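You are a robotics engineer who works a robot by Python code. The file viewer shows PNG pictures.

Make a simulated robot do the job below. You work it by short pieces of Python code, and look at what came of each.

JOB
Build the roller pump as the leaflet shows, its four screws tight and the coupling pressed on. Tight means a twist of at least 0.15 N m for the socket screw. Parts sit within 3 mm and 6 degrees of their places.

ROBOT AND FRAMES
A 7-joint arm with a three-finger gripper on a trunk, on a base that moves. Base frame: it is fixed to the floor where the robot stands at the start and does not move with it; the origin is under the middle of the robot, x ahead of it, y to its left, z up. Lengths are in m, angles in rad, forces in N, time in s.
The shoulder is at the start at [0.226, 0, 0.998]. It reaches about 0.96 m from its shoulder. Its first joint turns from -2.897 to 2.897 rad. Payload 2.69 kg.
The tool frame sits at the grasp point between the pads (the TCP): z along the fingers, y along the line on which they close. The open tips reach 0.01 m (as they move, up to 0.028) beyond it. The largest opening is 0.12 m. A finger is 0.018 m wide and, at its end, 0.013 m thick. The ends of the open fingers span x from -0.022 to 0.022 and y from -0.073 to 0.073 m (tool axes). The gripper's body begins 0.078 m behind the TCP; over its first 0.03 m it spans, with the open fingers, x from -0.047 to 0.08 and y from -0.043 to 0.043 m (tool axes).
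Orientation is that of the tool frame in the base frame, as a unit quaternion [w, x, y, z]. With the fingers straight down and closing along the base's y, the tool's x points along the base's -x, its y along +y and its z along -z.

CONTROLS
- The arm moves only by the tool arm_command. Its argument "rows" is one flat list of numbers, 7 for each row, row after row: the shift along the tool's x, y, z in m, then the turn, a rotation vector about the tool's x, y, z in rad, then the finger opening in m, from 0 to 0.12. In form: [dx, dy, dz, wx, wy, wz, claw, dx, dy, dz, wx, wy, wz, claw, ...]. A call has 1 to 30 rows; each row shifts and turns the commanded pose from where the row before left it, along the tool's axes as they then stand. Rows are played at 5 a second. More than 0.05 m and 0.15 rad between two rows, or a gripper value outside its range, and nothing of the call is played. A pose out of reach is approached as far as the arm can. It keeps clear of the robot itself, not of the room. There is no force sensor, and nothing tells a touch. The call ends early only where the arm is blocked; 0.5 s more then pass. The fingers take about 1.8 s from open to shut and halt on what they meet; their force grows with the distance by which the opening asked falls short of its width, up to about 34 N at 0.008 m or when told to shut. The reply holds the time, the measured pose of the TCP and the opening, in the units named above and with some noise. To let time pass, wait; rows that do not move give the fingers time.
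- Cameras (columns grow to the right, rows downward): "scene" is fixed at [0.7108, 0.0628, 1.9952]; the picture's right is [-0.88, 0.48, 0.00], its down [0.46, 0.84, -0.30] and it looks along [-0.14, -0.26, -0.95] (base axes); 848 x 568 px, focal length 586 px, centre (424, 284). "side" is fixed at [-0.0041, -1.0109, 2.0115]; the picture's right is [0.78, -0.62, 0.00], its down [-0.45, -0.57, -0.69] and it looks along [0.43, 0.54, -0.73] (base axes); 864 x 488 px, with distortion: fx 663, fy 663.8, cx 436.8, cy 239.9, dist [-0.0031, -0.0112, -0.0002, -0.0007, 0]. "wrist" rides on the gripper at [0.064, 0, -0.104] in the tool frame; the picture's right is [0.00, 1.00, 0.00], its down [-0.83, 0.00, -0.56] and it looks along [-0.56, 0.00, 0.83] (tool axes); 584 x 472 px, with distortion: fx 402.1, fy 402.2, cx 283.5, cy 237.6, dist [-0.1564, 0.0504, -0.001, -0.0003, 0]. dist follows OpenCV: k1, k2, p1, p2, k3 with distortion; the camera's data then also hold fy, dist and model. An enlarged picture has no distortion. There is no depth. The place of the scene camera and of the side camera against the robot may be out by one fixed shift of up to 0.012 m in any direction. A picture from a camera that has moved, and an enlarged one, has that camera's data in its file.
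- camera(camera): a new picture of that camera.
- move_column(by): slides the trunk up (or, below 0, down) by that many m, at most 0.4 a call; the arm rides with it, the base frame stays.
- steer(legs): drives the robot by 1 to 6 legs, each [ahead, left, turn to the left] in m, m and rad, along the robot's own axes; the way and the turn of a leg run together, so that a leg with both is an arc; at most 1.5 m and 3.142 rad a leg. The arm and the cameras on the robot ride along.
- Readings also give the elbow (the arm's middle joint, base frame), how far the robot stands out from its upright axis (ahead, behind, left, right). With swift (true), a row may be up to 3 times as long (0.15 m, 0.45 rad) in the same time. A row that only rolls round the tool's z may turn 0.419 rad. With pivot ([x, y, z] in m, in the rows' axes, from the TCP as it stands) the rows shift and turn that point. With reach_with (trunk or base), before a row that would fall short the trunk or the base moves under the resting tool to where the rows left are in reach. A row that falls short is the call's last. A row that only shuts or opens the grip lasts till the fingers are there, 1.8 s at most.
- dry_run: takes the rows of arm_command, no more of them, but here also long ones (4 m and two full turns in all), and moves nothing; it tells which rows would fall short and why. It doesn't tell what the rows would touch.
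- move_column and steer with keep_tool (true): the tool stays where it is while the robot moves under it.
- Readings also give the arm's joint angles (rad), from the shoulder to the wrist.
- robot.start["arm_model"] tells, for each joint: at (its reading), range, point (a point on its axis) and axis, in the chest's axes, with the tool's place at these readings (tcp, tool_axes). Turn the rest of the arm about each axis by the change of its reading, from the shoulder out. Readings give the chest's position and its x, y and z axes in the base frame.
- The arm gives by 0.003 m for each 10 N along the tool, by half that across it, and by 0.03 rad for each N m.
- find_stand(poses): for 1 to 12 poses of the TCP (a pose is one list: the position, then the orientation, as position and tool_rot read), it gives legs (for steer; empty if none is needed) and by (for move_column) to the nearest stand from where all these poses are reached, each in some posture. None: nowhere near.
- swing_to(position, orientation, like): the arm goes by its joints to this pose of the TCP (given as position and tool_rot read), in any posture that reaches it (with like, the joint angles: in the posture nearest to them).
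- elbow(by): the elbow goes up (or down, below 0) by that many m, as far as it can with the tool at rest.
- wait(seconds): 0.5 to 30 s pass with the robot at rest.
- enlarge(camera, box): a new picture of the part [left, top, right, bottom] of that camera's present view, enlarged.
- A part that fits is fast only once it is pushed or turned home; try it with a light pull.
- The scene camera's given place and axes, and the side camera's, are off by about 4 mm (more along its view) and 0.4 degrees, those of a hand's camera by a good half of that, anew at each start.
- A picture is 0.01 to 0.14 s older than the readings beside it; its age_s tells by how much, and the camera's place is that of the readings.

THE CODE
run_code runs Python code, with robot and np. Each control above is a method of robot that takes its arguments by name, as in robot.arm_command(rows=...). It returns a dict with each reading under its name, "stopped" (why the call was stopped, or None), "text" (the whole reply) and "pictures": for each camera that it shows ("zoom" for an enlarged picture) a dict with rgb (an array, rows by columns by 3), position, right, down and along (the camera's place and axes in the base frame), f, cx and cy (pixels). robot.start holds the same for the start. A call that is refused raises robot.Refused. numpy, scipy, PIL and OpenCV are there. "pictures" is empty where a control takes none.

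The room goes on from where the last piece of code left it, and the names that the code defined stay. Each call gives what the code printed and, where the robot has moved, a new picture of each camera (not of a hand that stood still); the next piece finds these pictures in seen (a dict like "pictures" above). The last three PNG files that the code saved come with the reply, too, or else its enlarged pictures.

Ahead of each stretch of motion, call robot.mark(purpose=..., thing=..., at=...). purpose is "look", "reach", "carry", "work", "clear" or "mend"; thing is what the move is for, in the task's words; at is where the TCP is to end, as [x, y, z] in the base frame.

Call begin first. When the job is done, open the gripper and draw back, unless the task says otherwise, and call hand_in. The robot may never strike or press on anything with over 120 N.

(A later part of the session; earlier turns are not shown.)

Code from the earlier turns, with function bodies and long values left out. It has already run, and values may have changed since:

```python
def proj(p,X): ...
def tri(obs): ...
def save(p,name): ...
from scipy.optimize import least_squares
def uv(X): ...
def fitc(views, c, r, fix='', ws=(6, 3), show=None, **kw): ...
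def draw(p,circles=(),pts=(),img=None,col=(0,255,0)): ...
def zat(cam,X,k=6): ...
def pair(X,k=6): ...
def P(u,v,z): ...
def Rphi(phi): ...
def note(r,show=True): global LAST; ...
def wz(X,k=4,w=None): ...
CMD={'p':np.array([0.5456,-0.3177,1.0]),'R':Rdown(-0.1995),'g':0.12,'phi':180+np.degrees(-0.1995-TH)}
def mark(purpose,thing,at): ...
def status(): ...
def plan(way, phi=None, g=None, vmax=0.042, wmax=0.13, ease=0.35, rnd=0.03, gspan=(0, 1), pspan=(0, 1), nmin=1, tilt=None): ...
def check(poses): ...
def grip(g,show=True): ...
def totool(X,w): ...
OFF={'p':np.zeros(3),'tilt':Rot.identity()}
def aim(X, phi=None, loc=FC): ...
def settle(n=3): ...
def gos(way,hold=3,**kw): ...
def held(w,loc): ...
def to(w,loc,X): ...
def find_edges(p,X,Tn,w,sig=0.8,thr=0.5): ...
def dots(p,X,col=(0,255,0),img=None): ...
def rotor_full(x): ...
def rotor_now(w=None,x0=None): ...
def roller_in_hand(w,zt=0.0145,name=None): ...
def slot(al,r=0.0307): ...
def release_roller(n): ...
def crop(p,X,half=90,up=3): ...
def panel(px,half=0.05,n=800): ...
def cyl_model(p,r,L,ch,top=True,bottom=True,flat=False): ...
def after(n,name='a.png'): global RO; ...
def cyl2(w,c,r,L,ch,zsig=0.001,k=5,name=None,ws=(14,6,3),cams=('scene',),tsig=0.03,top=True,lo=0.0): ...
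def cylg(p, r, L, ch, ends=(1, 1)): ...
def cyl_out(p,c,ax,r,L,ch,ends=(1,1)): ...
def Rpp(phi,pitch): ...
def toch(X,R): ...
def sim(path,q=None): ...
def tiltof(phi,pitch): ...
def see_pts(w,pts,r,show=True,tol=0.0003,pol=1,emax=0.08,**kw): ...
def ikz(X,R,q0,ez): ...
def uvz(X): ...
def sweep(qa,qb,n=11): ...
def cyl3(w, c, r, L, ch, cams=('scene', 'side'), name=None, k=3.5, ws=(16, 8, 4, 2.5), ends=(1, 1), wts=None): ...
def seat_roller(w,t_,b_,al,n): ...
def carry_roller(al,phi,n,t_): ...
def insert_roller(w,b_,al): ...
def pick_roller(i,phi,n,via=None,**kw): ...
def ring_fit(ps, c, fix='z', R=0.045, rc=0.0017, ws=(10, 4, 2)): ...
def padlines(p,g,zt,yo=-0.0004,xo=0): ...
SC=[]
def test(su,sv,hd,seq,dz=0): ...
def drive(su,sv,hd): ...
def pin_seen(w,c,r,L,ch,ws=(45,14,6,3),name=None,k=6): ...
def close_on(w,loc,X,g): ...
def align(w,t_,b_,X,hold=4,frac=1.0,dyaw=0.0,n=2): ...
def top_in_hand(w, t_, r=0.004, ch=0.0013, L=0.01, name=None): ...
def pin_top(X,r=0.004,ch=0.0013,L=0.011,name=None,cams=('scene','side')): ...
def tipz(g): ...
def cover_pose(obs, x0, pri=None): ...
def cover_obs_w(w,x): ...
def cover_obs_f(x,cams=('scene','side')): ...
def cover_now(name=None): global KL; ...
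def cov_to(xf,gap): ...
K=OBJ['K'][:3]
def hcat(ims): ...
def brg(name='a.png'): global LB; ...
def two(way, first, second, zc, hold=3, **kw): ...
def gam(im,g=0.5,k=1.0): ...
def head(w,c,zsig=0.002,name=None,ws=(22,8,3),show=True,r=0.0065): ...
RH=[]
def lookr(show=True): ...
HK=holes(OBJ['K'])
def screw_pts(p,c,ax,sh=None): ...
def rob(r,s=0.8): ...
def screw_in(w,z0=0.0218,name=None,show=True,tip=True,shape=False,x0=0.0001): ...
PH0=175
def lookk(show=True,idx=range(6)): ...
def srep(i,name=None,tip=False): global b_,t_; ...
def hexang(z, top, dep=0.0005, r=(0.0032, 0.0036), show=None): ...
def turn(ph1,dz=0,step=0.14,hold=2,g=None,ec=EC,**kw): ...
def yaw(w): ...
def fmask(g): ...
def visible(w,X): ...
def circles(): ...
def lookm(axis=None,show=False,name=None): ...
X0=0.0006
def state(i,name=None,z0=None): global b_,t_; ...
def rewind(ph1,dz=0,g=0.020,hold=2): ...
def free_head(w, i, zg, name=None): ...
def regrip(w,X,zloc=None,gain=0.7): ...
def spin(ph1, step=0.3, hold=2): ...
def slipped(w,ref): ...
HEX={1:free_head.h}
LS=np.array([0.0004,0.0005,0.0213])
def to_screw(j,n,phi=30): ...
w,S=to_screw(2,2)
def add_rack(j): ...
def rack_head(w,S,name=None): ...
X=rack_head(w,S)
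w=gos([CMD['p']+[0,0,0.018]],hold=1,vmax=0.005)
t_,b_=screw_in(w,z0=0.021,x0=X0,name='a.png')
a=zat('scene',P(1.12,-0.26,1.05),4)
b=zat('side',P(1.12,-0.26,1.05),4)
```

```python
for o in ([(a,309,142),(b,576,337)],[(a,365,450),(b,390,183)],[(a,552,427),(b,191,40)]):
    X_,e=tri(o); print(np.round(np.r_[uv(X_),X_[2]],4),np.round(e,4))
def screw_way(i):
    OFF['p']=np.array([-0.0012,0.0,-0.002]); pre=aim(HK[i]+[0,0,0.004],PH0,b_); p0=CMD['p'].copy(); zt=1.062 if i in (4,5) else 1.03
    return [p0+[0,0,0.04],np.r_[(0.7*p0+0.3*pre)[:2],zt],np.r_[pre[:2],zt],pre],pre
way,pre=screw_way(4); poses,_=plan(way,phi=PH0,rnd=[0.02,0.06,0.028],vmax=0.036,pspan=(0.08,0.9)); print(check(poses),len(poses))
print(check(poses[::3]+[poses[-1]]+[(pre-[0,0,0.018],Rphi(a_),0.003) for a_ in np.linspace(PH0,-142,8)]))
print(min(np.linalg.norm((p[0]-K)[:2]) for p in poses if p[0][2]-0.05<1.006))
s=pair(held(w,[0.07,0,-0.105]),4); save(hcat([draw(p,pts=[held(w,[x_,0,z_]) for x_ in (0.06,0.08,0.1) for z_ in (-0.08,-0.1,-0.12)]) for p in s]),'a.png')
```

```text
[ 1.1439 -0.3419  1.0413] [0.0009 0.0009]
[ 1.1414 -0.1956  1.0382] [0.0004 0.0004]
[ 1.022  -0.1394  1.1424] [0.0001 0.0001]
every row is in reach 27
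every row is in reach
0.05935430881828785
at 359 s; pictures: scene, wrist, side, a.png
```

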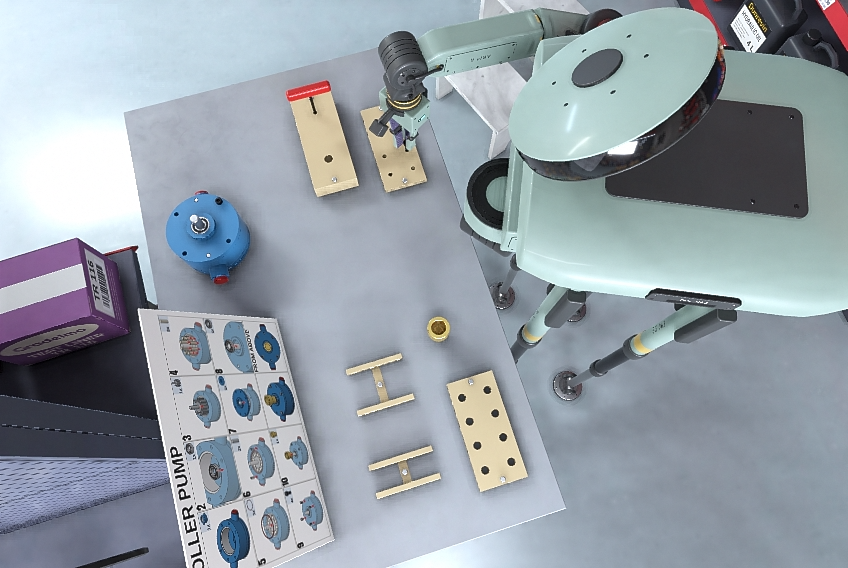

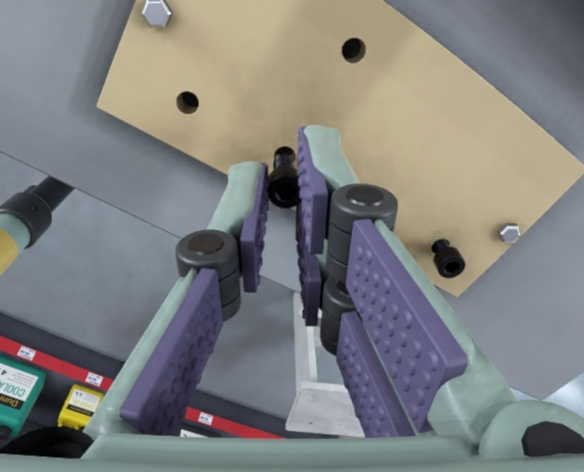

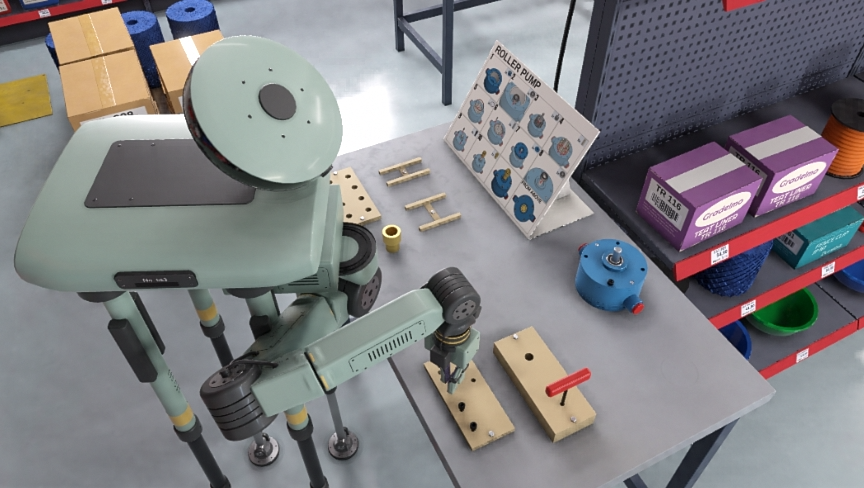

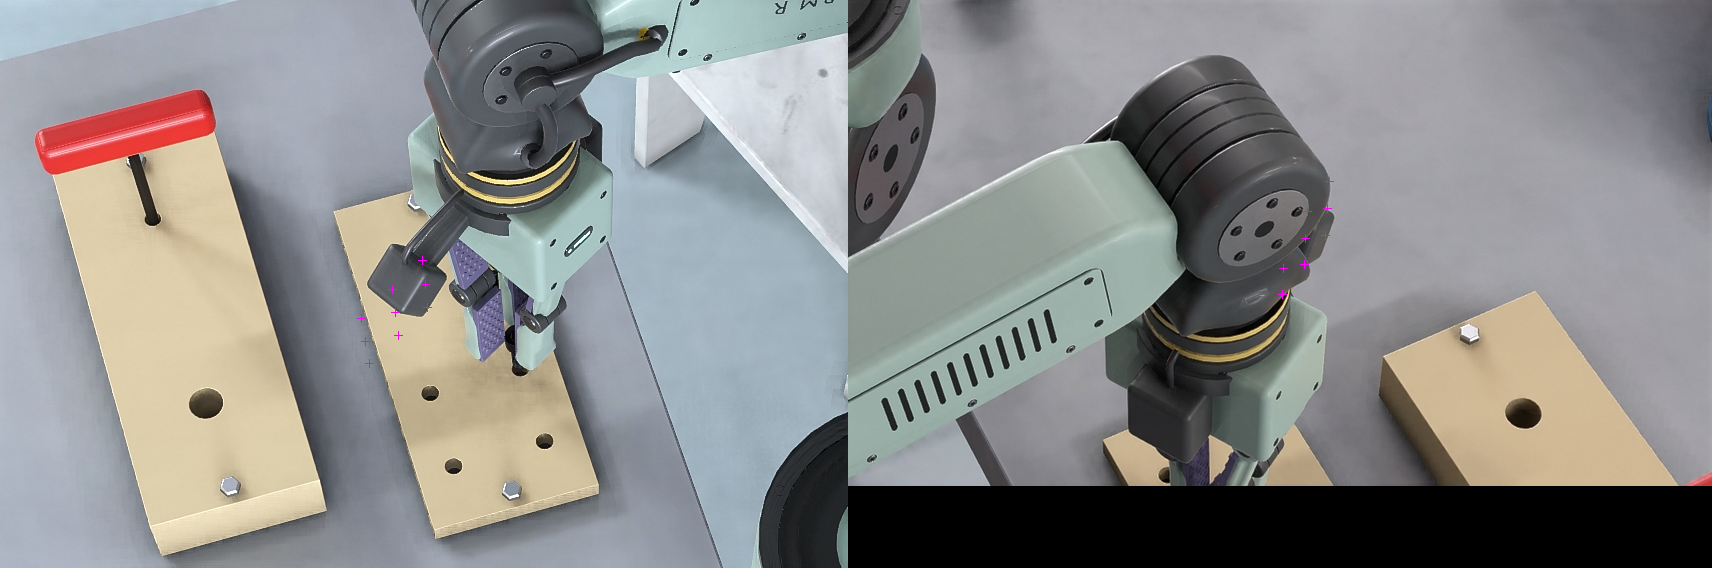

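```python
def srep(i,name=None,tip=False):
    global t_,b_
    w=lookm(); t2,b2=screw_in(w,z0=t_[2],tip=tip,show=False,name=name,x0=X0)
    if tip: t_,b_=t2,b2
    else: b_=b_+t2-t_; t_=t2
    T=held(w,t_)-HK[i]; B=held(w,b_)-HK[i]
    print('top',np.round(1000*np.r_[uv(T),T[2]],2),'tip',np.round(1000*np.r_[uv(B),B[2]],2),'in hand',np.round(1000*t_,2),'off',np.round(1000*np.r_[uv(OFF['p']),OFF['p'][2]],2),'g',LAST['grip_width'],'sd',np.round(1000*lookm.sd[:3],2))
    return w
gos(way,phi=PH0,rnd=[0.02,0.06,0.028],vmax=0.036,pspan=(0.08,0.9),hold=4)
FREE={2,5}; w=srep(4,'a.png',True); status()
```

```text
cam-cmd uvz mm [-1.07 -1.5   0.48] rot mrad [ 6.8 -3.2  5.3] pt uvz [ 0.9949 -0.2961  1.0127]
top [-0.75  0.29 32.56] tip [-0.6  -0.65  4.58] in hand [ 0.6   0.86 20.88] off [-1.95 -1.13 -1.45] g 0.0108 sd [0.05 0.05 0.08]
t 365.1 uvz [ 0.9935 -0.2962  1.0121] err uvz mm [-2.5 -1.6 -0.1] rot mrad [6.  0.3 1.1] g 0.0108 elbow [ 0.673 -0.395  1.114] q [0.387, 1.871, -1.304, 1.147, -1.388, 1.929, -2.658] trunk 0.037 None
at 365 s; pictures: scene, wrist, side, a.png
```

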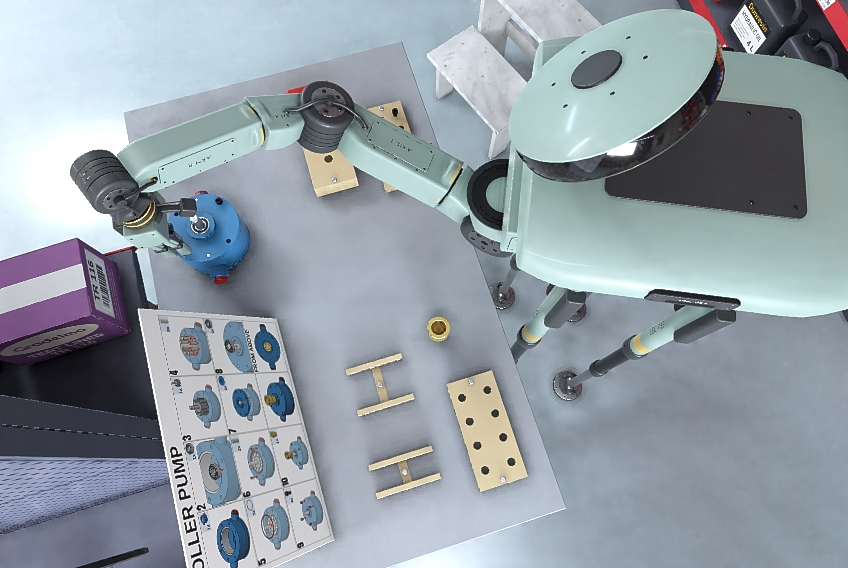

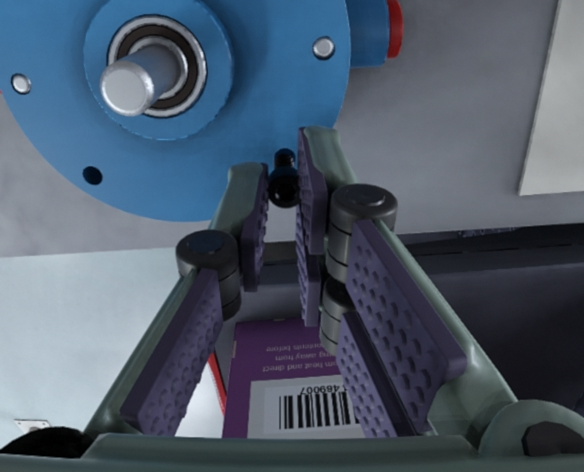

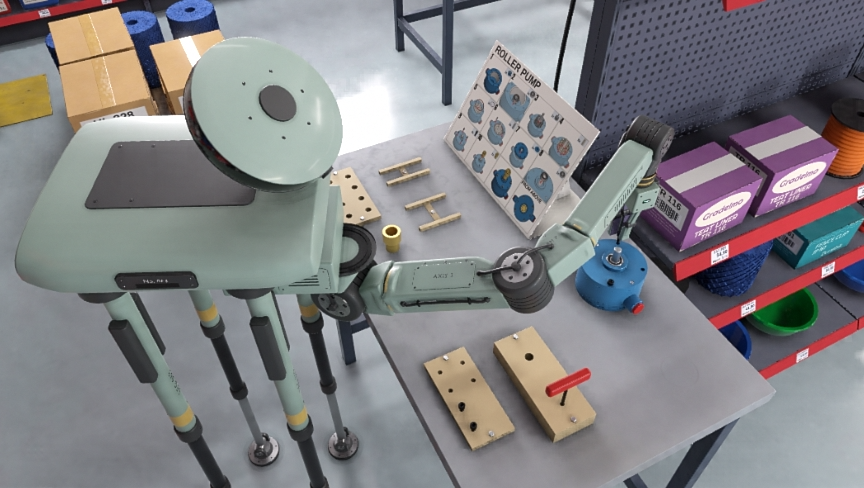

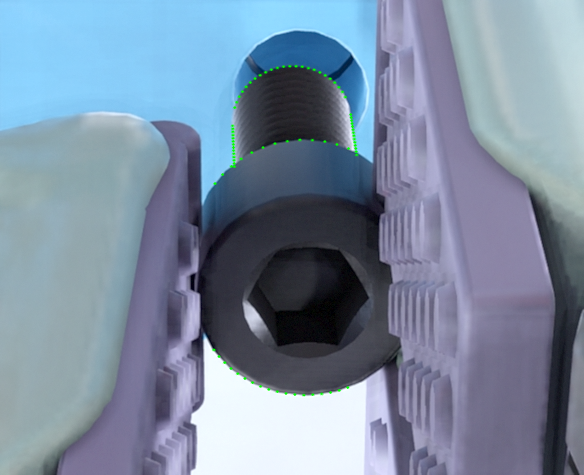

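```python
def feed(i,w):
    t=to(w,b_,HK[i]); t[:2]=CMD['p'][:2]+0.6*(t-CMD['p'])[:2]; z0=t_[2]
    gos([t+[0,0,0.002],t-[0,0,0.0008]],hold=1,vmax=0.003,rnd=0.001); w=srep(i,None,False)
    B=held(w,b_)-HK[i]
    if np.linalg.norm(B[:2])>0.0009 or abs(t_[2]-z0)>0.0006: print('check'); return w,False
    mid=0.75*b_+0.25*t_; t=to(w,b_,HK[i]); t[:2]=CMD['p'][:2]+0.5*(to(w,mid,HK[i])-CMD['p'])[:2]
    gos([t-[0,0,0.003],t-[0,0,0.0166]],hold=2,vmax=0.003,rnd=0.001); w=srep(i,'a.png'); return w,True
w,ok=feed(4,w); status()
```

```text
cam-cmd uvz mm [-2.83 -0.18 -1.1 ] rot mrad [ 4.2 -2.1  6.8] pt uvz [ 0.9935 -0.2944  1.0057]
top [-0.33  1.27 26.28] tip [-0.17  0.32 -1.71] in hand [ 0.6   0.78 20.94] off [-1.88 -0.45 -2.3 ] g 0.0108 sd [0.04 0.04 0.08]
cam-cmd uvz mm [-0.86 -1.68 -0.99] rot mrad [ 5.9 -4.1  3.8] pt uvz [ 0.9956 -0.2962  0.9909]
top [-0.17  0.09 12.43] tip [  0.04  -0.82 -15.55] in hand [ 0.6   0.73 21.05] off [-1.86 -1.33 -1.15] g 0.0108 sd [0.04 0.03 0.07]
t 368.0 uvz [ 0.9938 -0.2961  0.9914] err uvz mm [-2.7 -1.6 -0.5] rot mrad [6.  0.3 1.1] g 0.0108 elbow [ 0.67  -0.402  1.104] q [0.401, 1.843, -1.316, 1.189, -1.398, 1.901, -2.641] trunk 0.037 None
at 368 s; pictures: scene, wrist, side, a.png
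```

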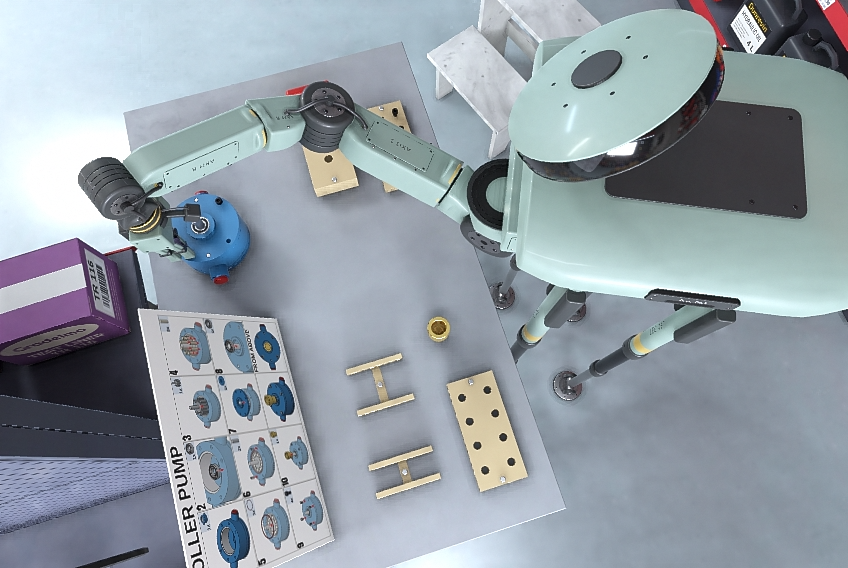

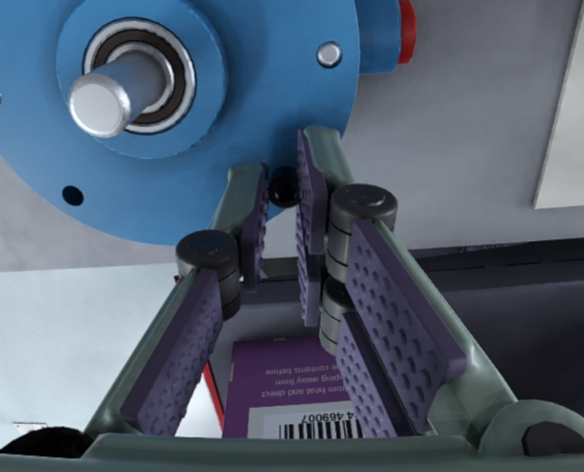

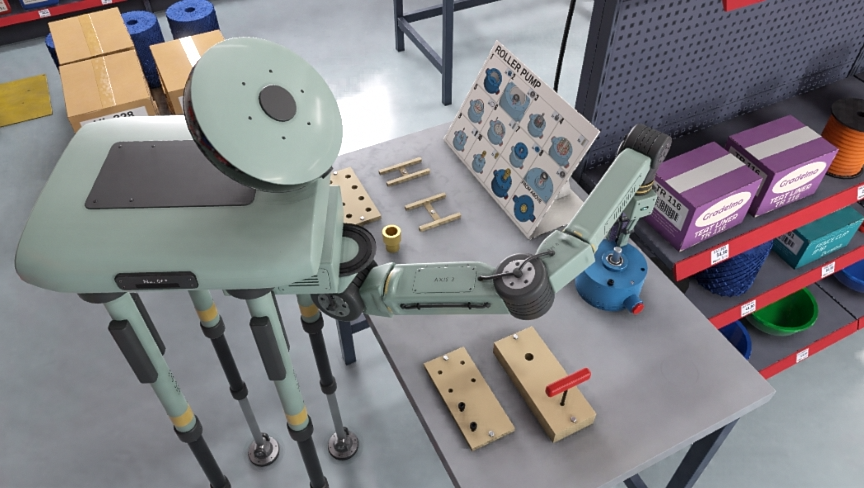

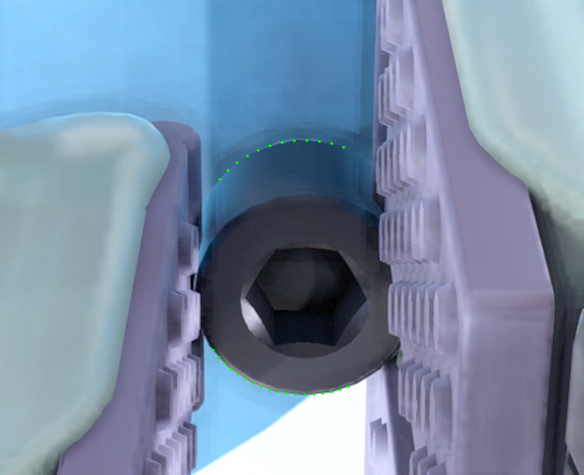

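```python
mark('work','screw 2',CMD['p']-[0,0,0.004])
turn(159,dz=-0.0012,hold=0); spin(-142,step=0.26); w=state(4,'a.png'); status()
if OFF['p'][2]<0.0 or True:
    T=held(w,t_)[2]-K[2]
    if T<0.0121:
        rewind(175); w=lookm(); X=free_head(w,4,0.0115,'b.png')
```

```text
phi -142 top [-0.2   0.12 11.37] in hand [ 0.6   0.74 21.22] off [-2.32 -0.89 -0.83] yawerr 5.2 hex 40.2 hex-hand 1.9 g 0.0108 j7 2.815 sd [0.05 0.27]
t 373.4 uvz [ 0.9961 -0.295   0.9909] err uvz mm [-1.1 -0.8  0.2] rot mrad [-2.  -5.3 -0.2] g 0.0108 elbow [ 0.65  -0.384  1.17 ] q [0.422, 2.079, -1.66, 1.194, -1.07, 1.674, 2.815] trunk 0.037 None
head [ 0.02  0.09 11.51] in tool [ 0.12  0.23 19.64] hex 38.8 off [-2.18 -0.81 -2.28] yawerr 9.8
at 378 s; pictures: scene, wrist, side, a.png, b.png
```

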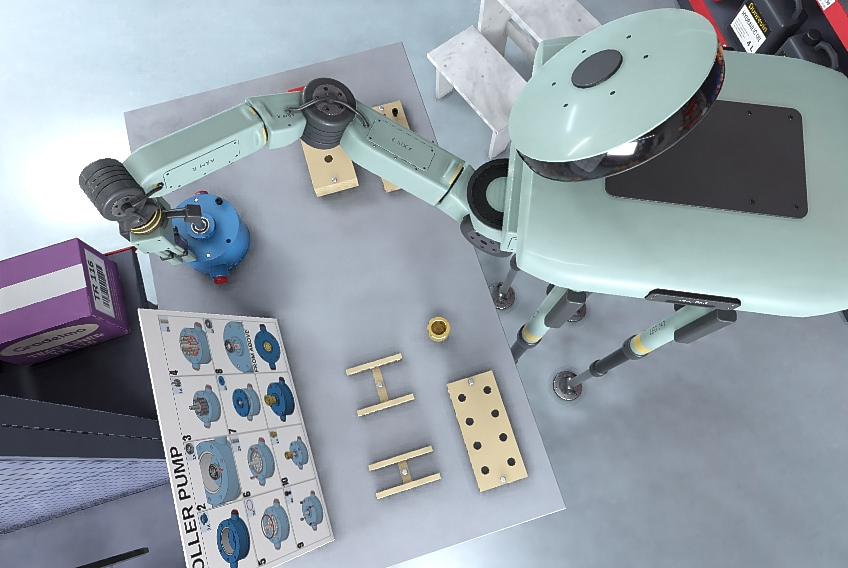

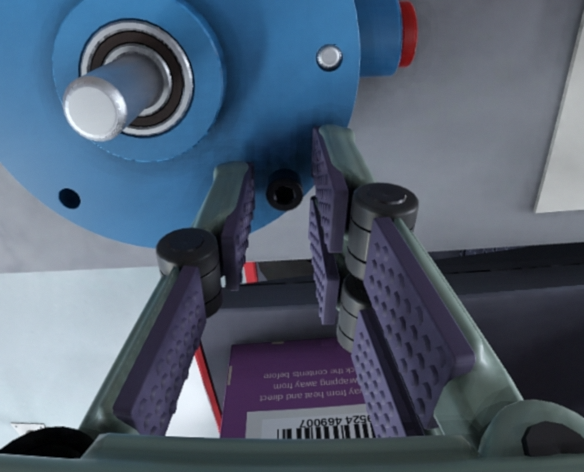

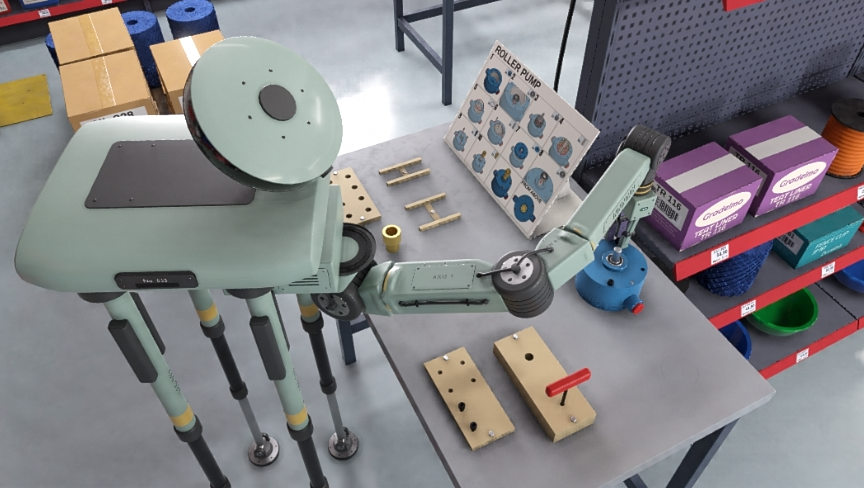

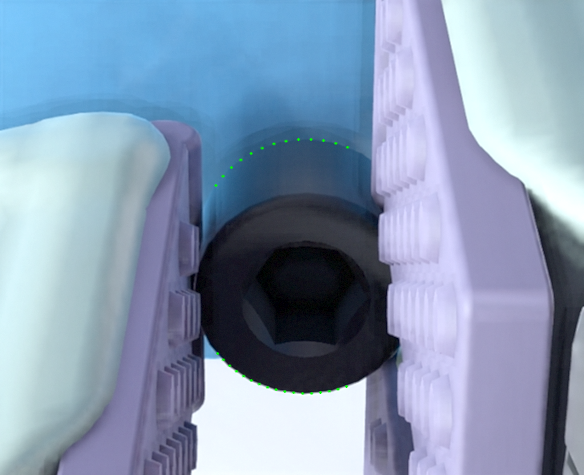

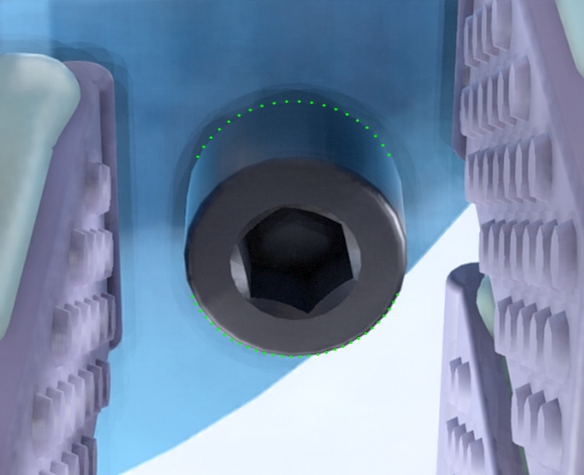

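```python
TURNS={}
def stroke(i,w,X,zloc=None,end=-142):
    global t_
    regrip(w,X,zloc=zloc,gain=0.55); t_=np.array([X0,0.0008,zloc or totool(X,w)[2]])
    turn(CMD['phi']-8,dz=-0.0007,hold=0); spin(end,hold=1)
def run_down(i,w,X):
    for k,zl in enumerate((None,0.0205,0.0212)):
        h0=X[2]-K[2]
        if zl is not None and abs(zl-totool(X,w)[2])<0.0005: zl=None
        stroke(i,w,X,zl)
        if k==2: break
        rewind(175,dz=-0.0001); w=lookm(); X=free_head(w,i,h0-0.0011,'a.png')
        if not 0.0006<h0-(X[2]-K[2])<0.0016: print('odd'); return False
    w=state(i,'b.png'); return True
ok=run_down(4,w,X); status()
```

```text
head [ 0.02  0.08 10.41] in tool [ 0.07  0.55 19.84] hex 8.5 off [-2.57 -0.76 -2.37] yawerr 10.8
head [0.02 0.09 9.23] in tool [-0.24  0.63 21.04] hex 48.8 off [-2.97 -0.72 -2.22] yawerr 4.8
phi -142 top [-0.08  0.17  7.94] in hand [ 0.6   0.75 21.35] off [-2.9  -0.35 -2.5 ] yawerr 7.9 hex 38.9 hex-hand 0.4 g 0.0108 j7 2.81 sd [0.04 0.26]
t 405.3 uvz [ 0.9954 -0.2965  0.9885] err uvz mm [-2.6 -1.6 -0.6] rot mrad [ 2.7 -1.   1.7] g 0.0108 elbow [ 0.648 -0.386  1.168] q [0.422, 2.075, -1.662, 1.19, -1.066, 1.676, 2.81] trunk 0.037 None
at 405 s; pictures: scene, wrist, side, a.png, b.png
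```

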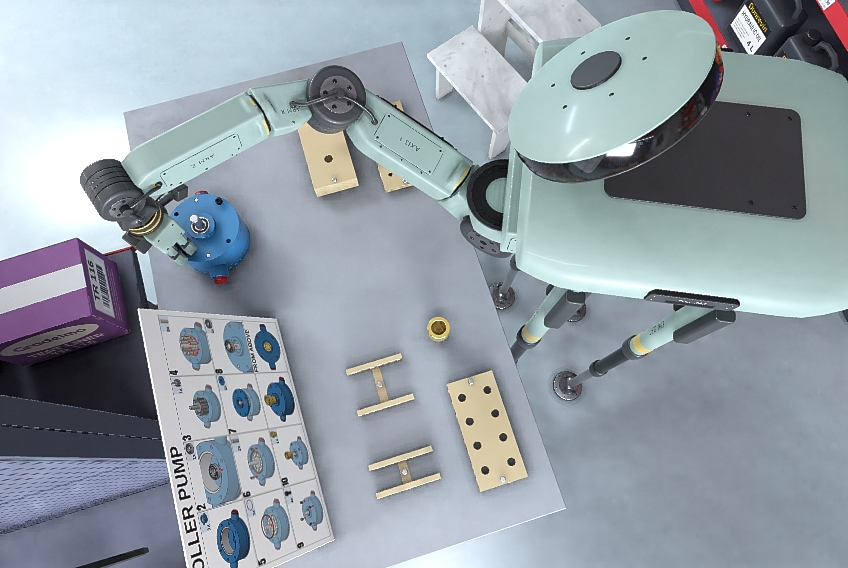

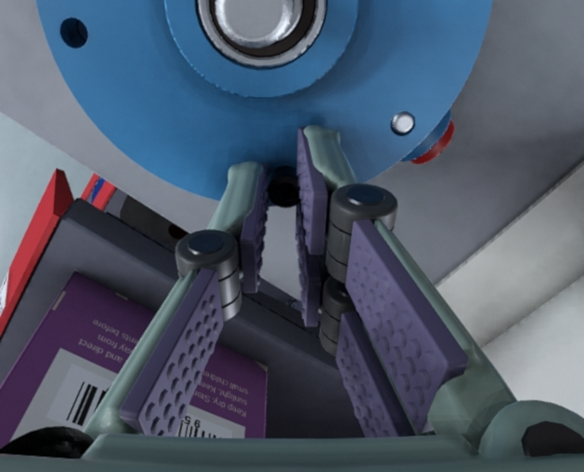

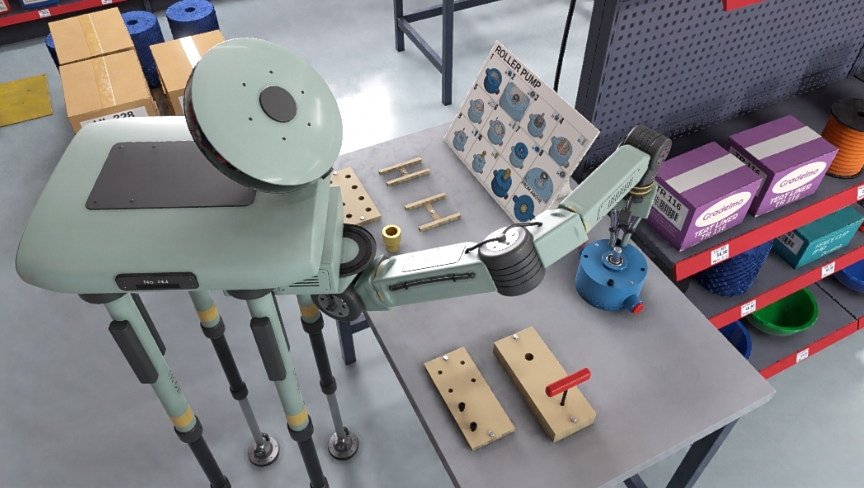

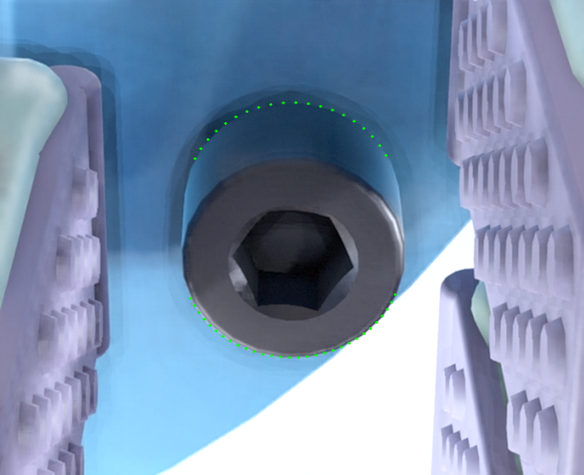

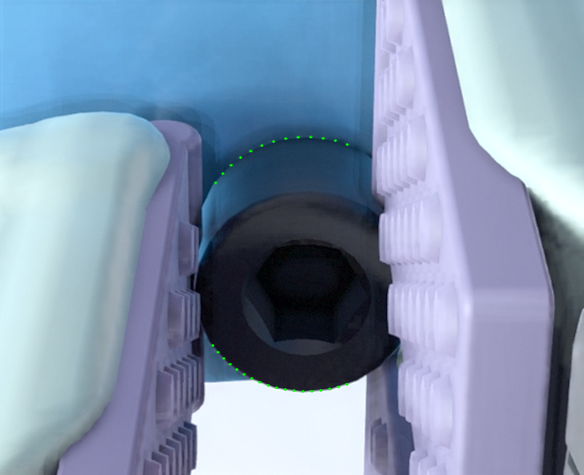

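```python
mark('clear','screw 2',CMD['p']+[0,0,0.05])
grip(0.022,False); w=lookm(); X=free_head(w,4,0.008,'a.png'); HEX[4]=free_head.h
add_rack(2)
def to_screw(j,n,phi=30):
    S=SC[j].copy(); S[2]=0.9072; OFF['p']=np.array([-0.0032,-0.0008,-0.002]); pre=aim(S+[0,0,0.0065+0.005],phi,LS); p0=CMD['p'].copy(); up=np.r_[p0[:2],1.052]
    w=two([up,np.r_[(0.22*up+0.78*pre)[:2],1.045],pre+[0,0,0.035],pre],None,('reach','screw %d'%n,aim(S,phi,LS)),1.03,phi=phi,g=0.022,pspan=(0.03,0.93),rnd=[0.015,0.08,0.03],hold=4)
    return w,S
w,S=to_screw(1,3)
w=lookr(); X=rack_head(w,S); save(rack_head.im,'b.png'); status()
```

```text
head [-0.04  0.06  8.35] in tool [ 0.84  0.65 21.92] hex 39.8 off [-2.85 -0.31 -1.52] yawerr 8.1
hole [ 0.5184 -0.4154  0.0046] 0.015
cam-cmd uvz mm [-3.16 -2.39 -1.51] rot mrad [0.6 0.1 8.1] pt uvz [ 0.517  -0.4608  0.9405]
reg n 2 dt uvz [ 0.16  0.07 -0.52] dw [ 0.9 -0.   4.8] res mm 0.02 off [-2.99 -2.31 -2.03] tilt [ 1.5  0.1 13. ]
head in tool [ 0.81  0.19 32.77] uv [ 0.518  -0.4604]
t 413.8 uvz [ 0.5178 -0.4596  0.9415] err uvz mm [-2.4 -1.2 -0.5] rot mrad [ 2.6 -1.2  2.5] g 0.0219 elbow [ 0.167 -0.409  1.103] q [2.019, 1.817, -1.108, 2.302, -1.072, 1.731, -0.585] trunk 0.037 None
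at 414 s; pictures: scene, wrist, side, a.png, b.png
```

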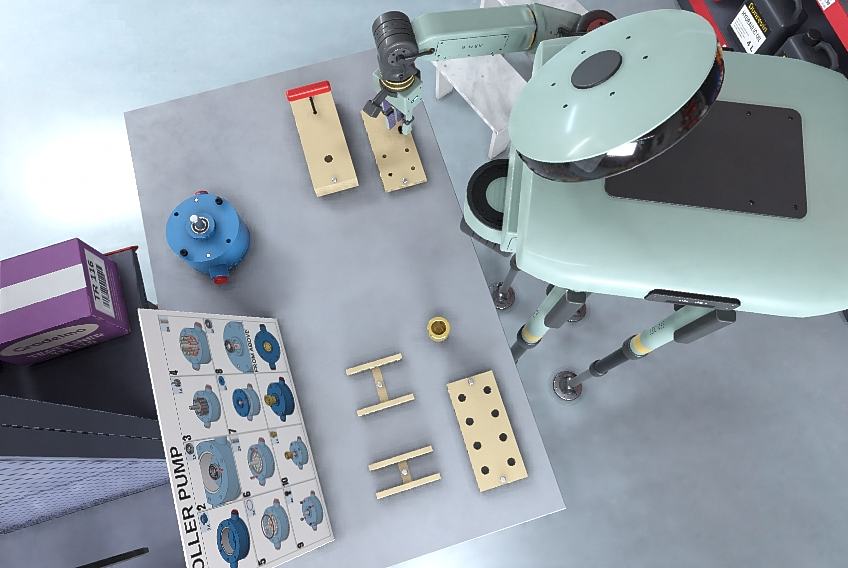

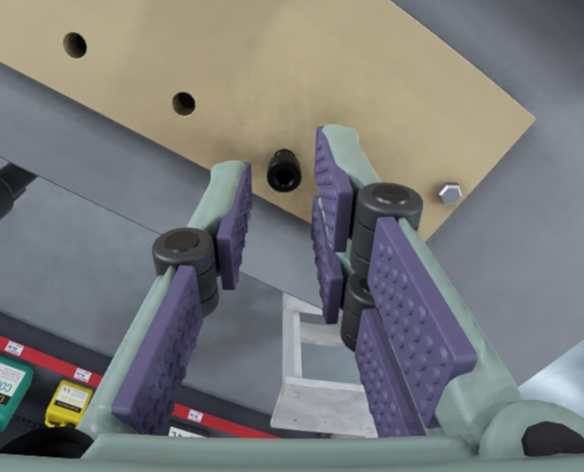

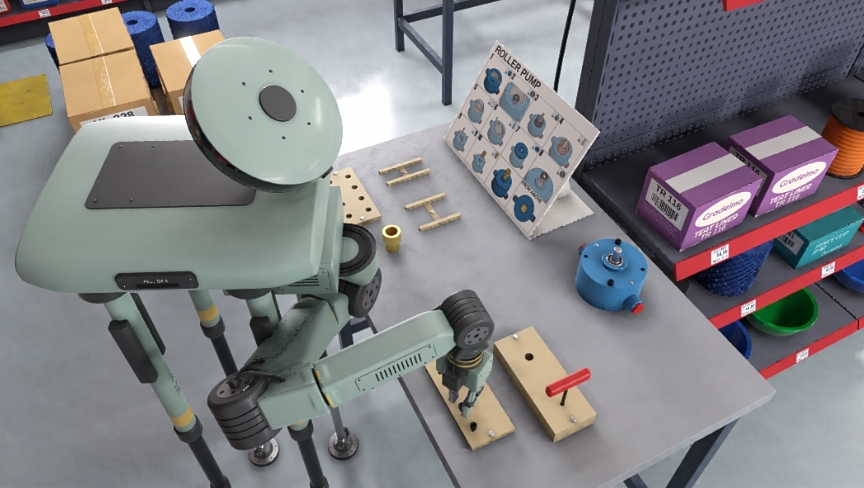

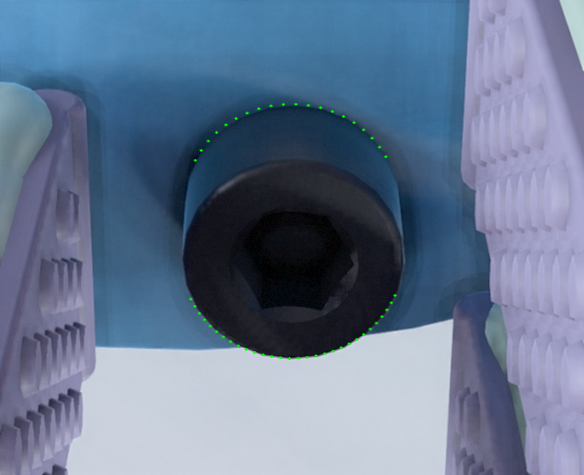

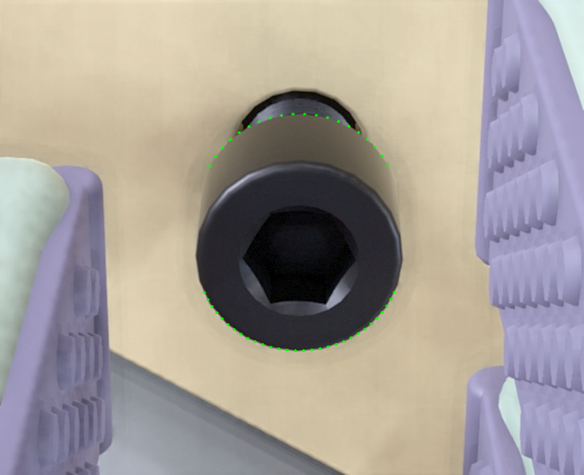

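```python
def take_screw(w,X,S,n,i):
    global t_,b_
    LS_=np.array([0.0005,0.0007,0.0213]); t=to(w,LS_,X); t[:2]=CMD['p'][:2]+0.7*(t-CMD['p'])[:2]
    gos([t],hold=2,vmax=0.007); w=lookr(); X=rack_head(w,S)
    if np.abs(totool(X,w)-LS_).max()>0.002: print('check'); return False
    regrip(w,X,gain=0.5); settle(1); print('grip',LAST['grip_width'])
    mark('carry','screw %d'%n,aim(HK[i]+[0,0,0.0128],175,LS))
    w=gos([CMD['p']+[0,0,0.018]],hold=1,vmax=0.005); t_,b_=screw_in(w,z0=0.021,x0=X0,name='b.png')
    if not 0.009<LAST['grip_width']<0.0125 or np.linalg.norm((b_-t_)[:2])>0.002: print('check'); return False
    way,pre=screw_way(i)
    way=[x+([0.0008,0.0006,0] if k>1 else [0,0,0]) for k,x in enumerate(way)]
    gos(way,phi=PH0,rnd=[0.02,0.06,0.028 if i>3 else 0.016],vmax=0.036,pspan=(0.08,0.9),hold=4); return True
if take_screw(w,X,S,3,2):
    FREE={5}; w=srep(2,'a.png',True)
status()
```

```text
cam-cmd uvz mm [-2.91 -1.52 -1.31] rot mrad [1.2 2.8 6.4] pt uvz [ 0.5173 -0.4595  0.9292]
reg n 2 dt uvz [ 0.12 -1.   -0.24] dw [1.  0.  6.3] res mm 0.022 off [-2.79 -2.53 -1.56] tilt [ 2.3  2.8 12.8]
head in tool [ 0.56  0.33 21.77] uv [ 0.518  -0.4605]
grip 0.0107
cam-cmd uvz mm [-3.14 -1.79 -1.34] rot mrad [ 0.  -0.1  8.6] pt uvz [ 0.517  -0.4598  0.9472]
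screw top [ 0.59  0.77 21.74] tip [ 0.43  0.55 49.74] med 0.26 n 85 []
cam-cmd uvz mm [-2.76 -1.54 -0.81] rot mrad [ 3.2 -6.9  7.3] pt uvz [ 0.909  -0.2963  1.0122]
top [-0.96  0.06 31.6 ] tip [-0.58 -0.09  3.6 ] in hand [ 0.6   0.79 21.67] off [-2.82 -1.18 -2.47] g 0.0107 sd [0.1  0.12 0.2 ]
t 424.1 uvz [ 0.9087 -0.2955  1.0118] err uvz mm [-3.  -0.7 -1.2] rot mrad [4.  0.2 3.1] g 0.0107 elbow [ 0.603 -0.445  1.129] q [0.649, 1.916, -1.269, 1.532, -1.218, 1.864, -2.505] trunk 0.037 None
at 424 s; pictures: scene, wrist, side, b.png, a.png
```

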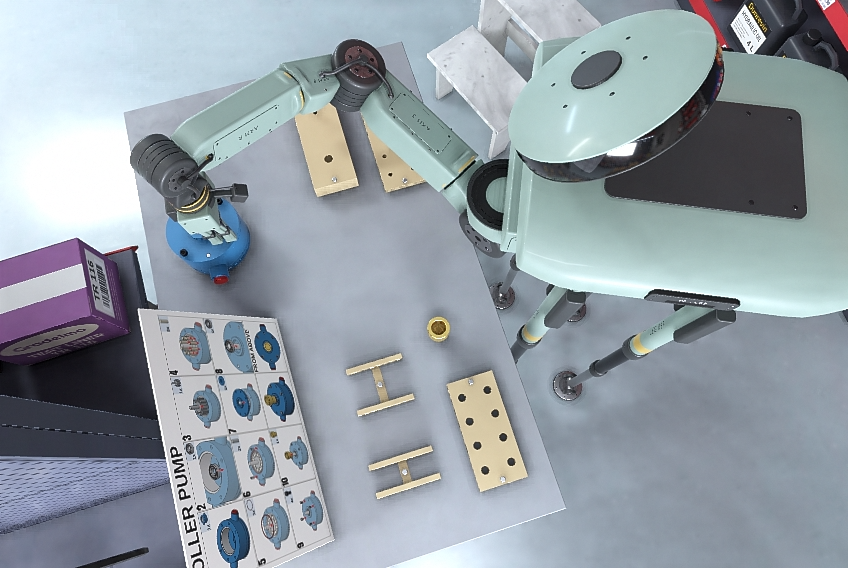

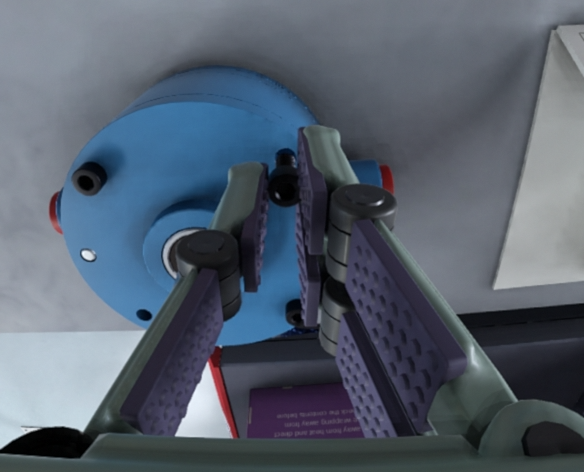

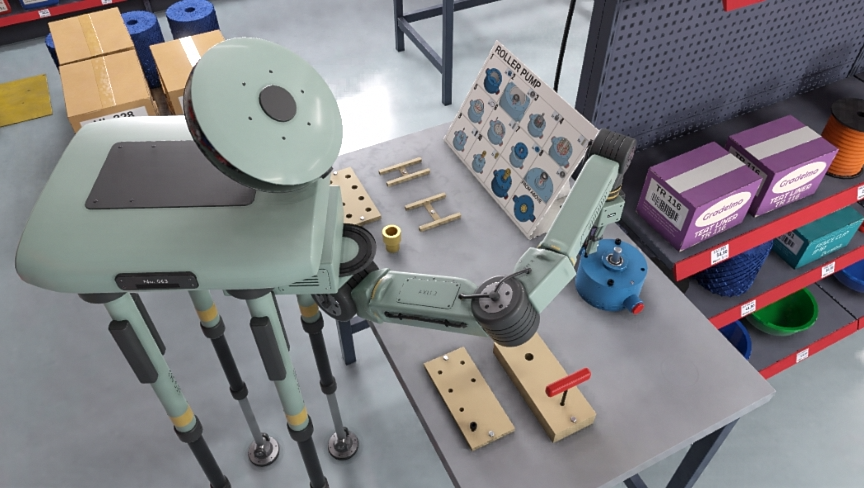

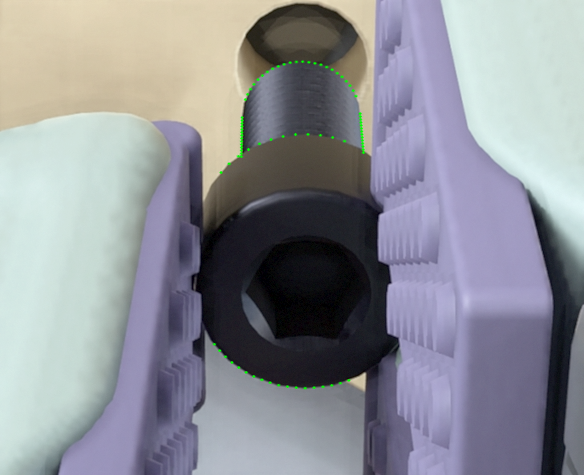

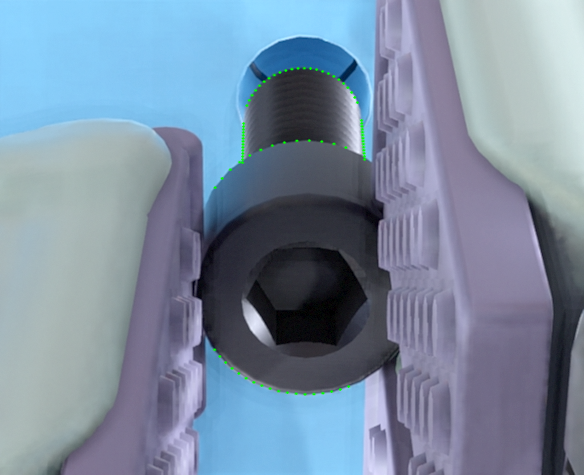

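```python
def start(i,n,w):
    w,ok=feed(i,w)
    T=held(w,t_)[2]-K[2]
    if not ok or not 0.0118<T<0.0134: print('check',T); return None
    mark('work','screw %d'%n,CMD['p']-[0,0,0.004])
    turn(159,dz=-0.0012,hold=0); spin(-142,step=0.26); w=state(i,'a.png')
    if held(w,t_)[2]-K[2]>T-0.0004: print('not drawn in?'); return None
    rewind(175); w=lookm(); X=free_head(w,i,0.0115,'b.png'); return w,X
r_=start(2,3,w); status()
```

```text
cam-cmd uvz mm [-2.3  -0.61  0.45] rot mrad [ 4.4 -6.3  8.3] pt uvz [ 0.9098 -0.2953  1.0091]
top [-0.85 -0.09 28.01] tip [-0.49 -0.22  0.01] in hand [ 0.6   0.78 21.73] off [-3.05 -1.38 -1.6 ] g 0.0107 sd [0.09 0.13 0.2 ]
cam-cmd uvz mm [-2.85 -1.51  1.21] rot mrad [ 2.7 -8.6  8. ] pt uvz [ 0.9095 -0.2961  0.9932]
top [-0.17 -0.06 12.11] tip [  0.28  -0.21 -15.89] in hand [ 0.6   0.75 21.77] off [-2.73 -1.41 -0.85] g 0.0107 sd [0.07 0.14 0.18]
phi -142 top [-0.2   0.15 11.12] in hand [ 0.6   0.76 21.6 ] off [-3.04 -0.82 -0.81] yawerr 5.4 hex 39.0 hex-hand 0.7 g 0.0107 j7 2.971 sd [0.1  0.74]
head [ 0.02 -0.03 11.02] in tool [ 0.26  0.7  20.12] hex 38.0 off [-2.87 -1.32 -2.39] yawerr 14.2
t 436.8 uvz [ 0.909  -0.2963  0.9901] err uvz mm [-3.3 -1.7 -0.7] rot mrad [2.  0.1 7. ] g 0.0195 elbow [ 0.603 -0.453  1.121] q [0.656, 1.883, -1.29, 1.573, -1.246, 1.838, -2.494] trunk 0.037 None
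at 437 s; pictures: scene, wrist, side, a.png, b.png
```

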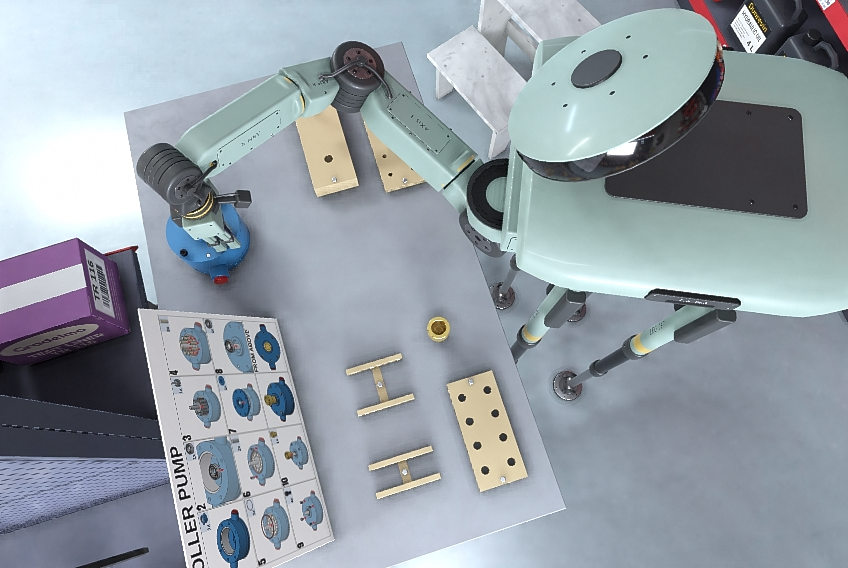

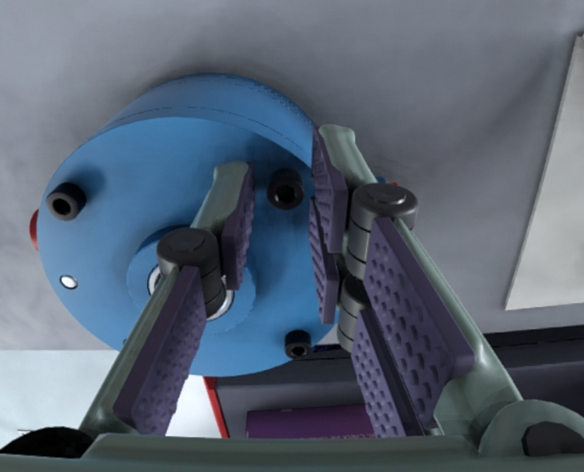

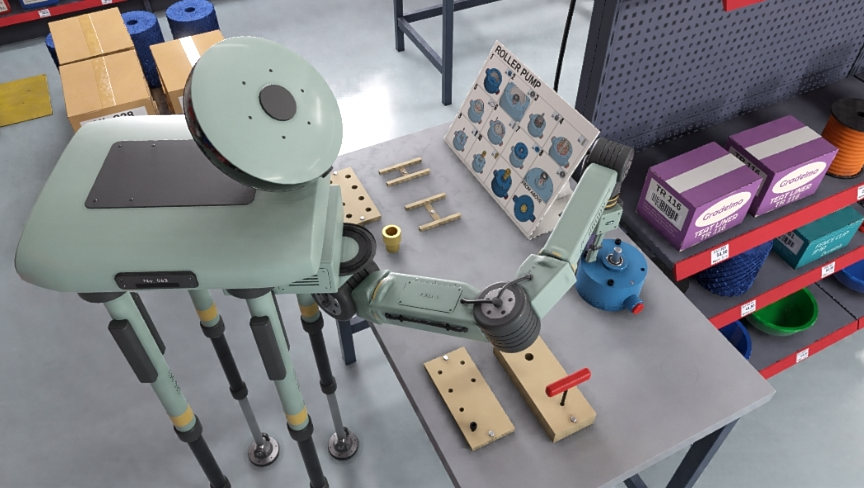

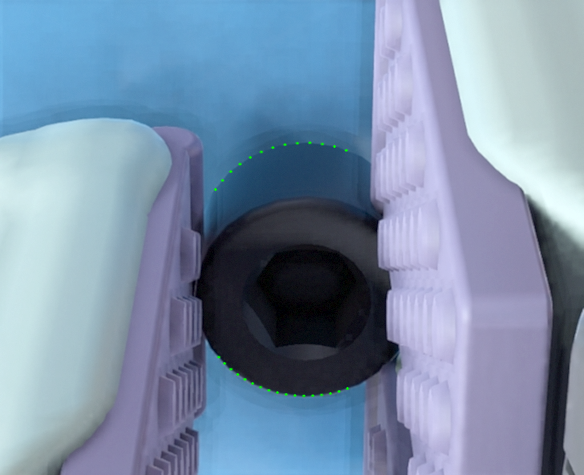

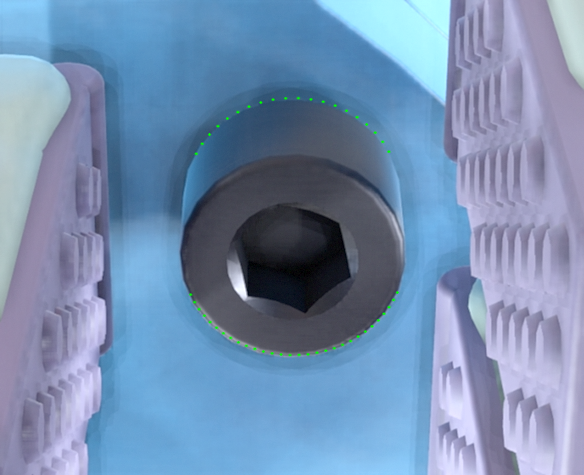

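```python
def run_down(i,w,X,hi=175,lo=-142):
    for k,zl in enumerate((None,0.0207,0.0214)):
        h0=X[2]-K[2]
        if zl is not None and abs(zl-totool(X,w)[2])<0.0005: zl=None
        stroke(i,w,X,zl,end=lo)
        if k==2: break
        rewind(hi,dz=-0.0001); w=lookm(); X=free_head(w,i,h0-0.0011,'a.png')
        if not 0.0005<h0-(X[2]-K[2])<0.0017: print('odd'); return False
    w=state(i,'b.png'); return True
w,X=r_; ok=run_down(2,w,X,187,-134); status()
```

```text
head [ 0.02  0.01 10.3 ] in tool [-0.74  0.5  20.78] hex 18.5 off [-3.97 -1.25 -1.65] yawerr 10.7
head [0.01 0.04 9.15] in tool [ 0.55  0.82 20.6 ] hex 53.8 off [-3.4  -1.32 -2.18] yawerr 13.1
phi -134 top [ 1.32 -0.14  7.09] in hand [ 0.6   0.57 21.42] off [-2.41 -1.04 -3.52] yawerr 6.8 hex 38.2 hex-hand 51.8 g 0.0109 j7 2.843 sd [0.16 2.  ]
t 463.8 uvz [ 0.9102 -0.2952  0.9887] err uvz mm [-3.7 -0.8 -0.6] rot mrad [ 2.9 -5.3  0.9] g 0.0109 elbow [ 0.582 -0.441  1.163] q [0.691, 2.032, -1.431, 1.574, -1.105, 1.689, 2.843] trunk 0.037 None
at 464 s; pictures: scene, wrist, side, a.png, b.png
```

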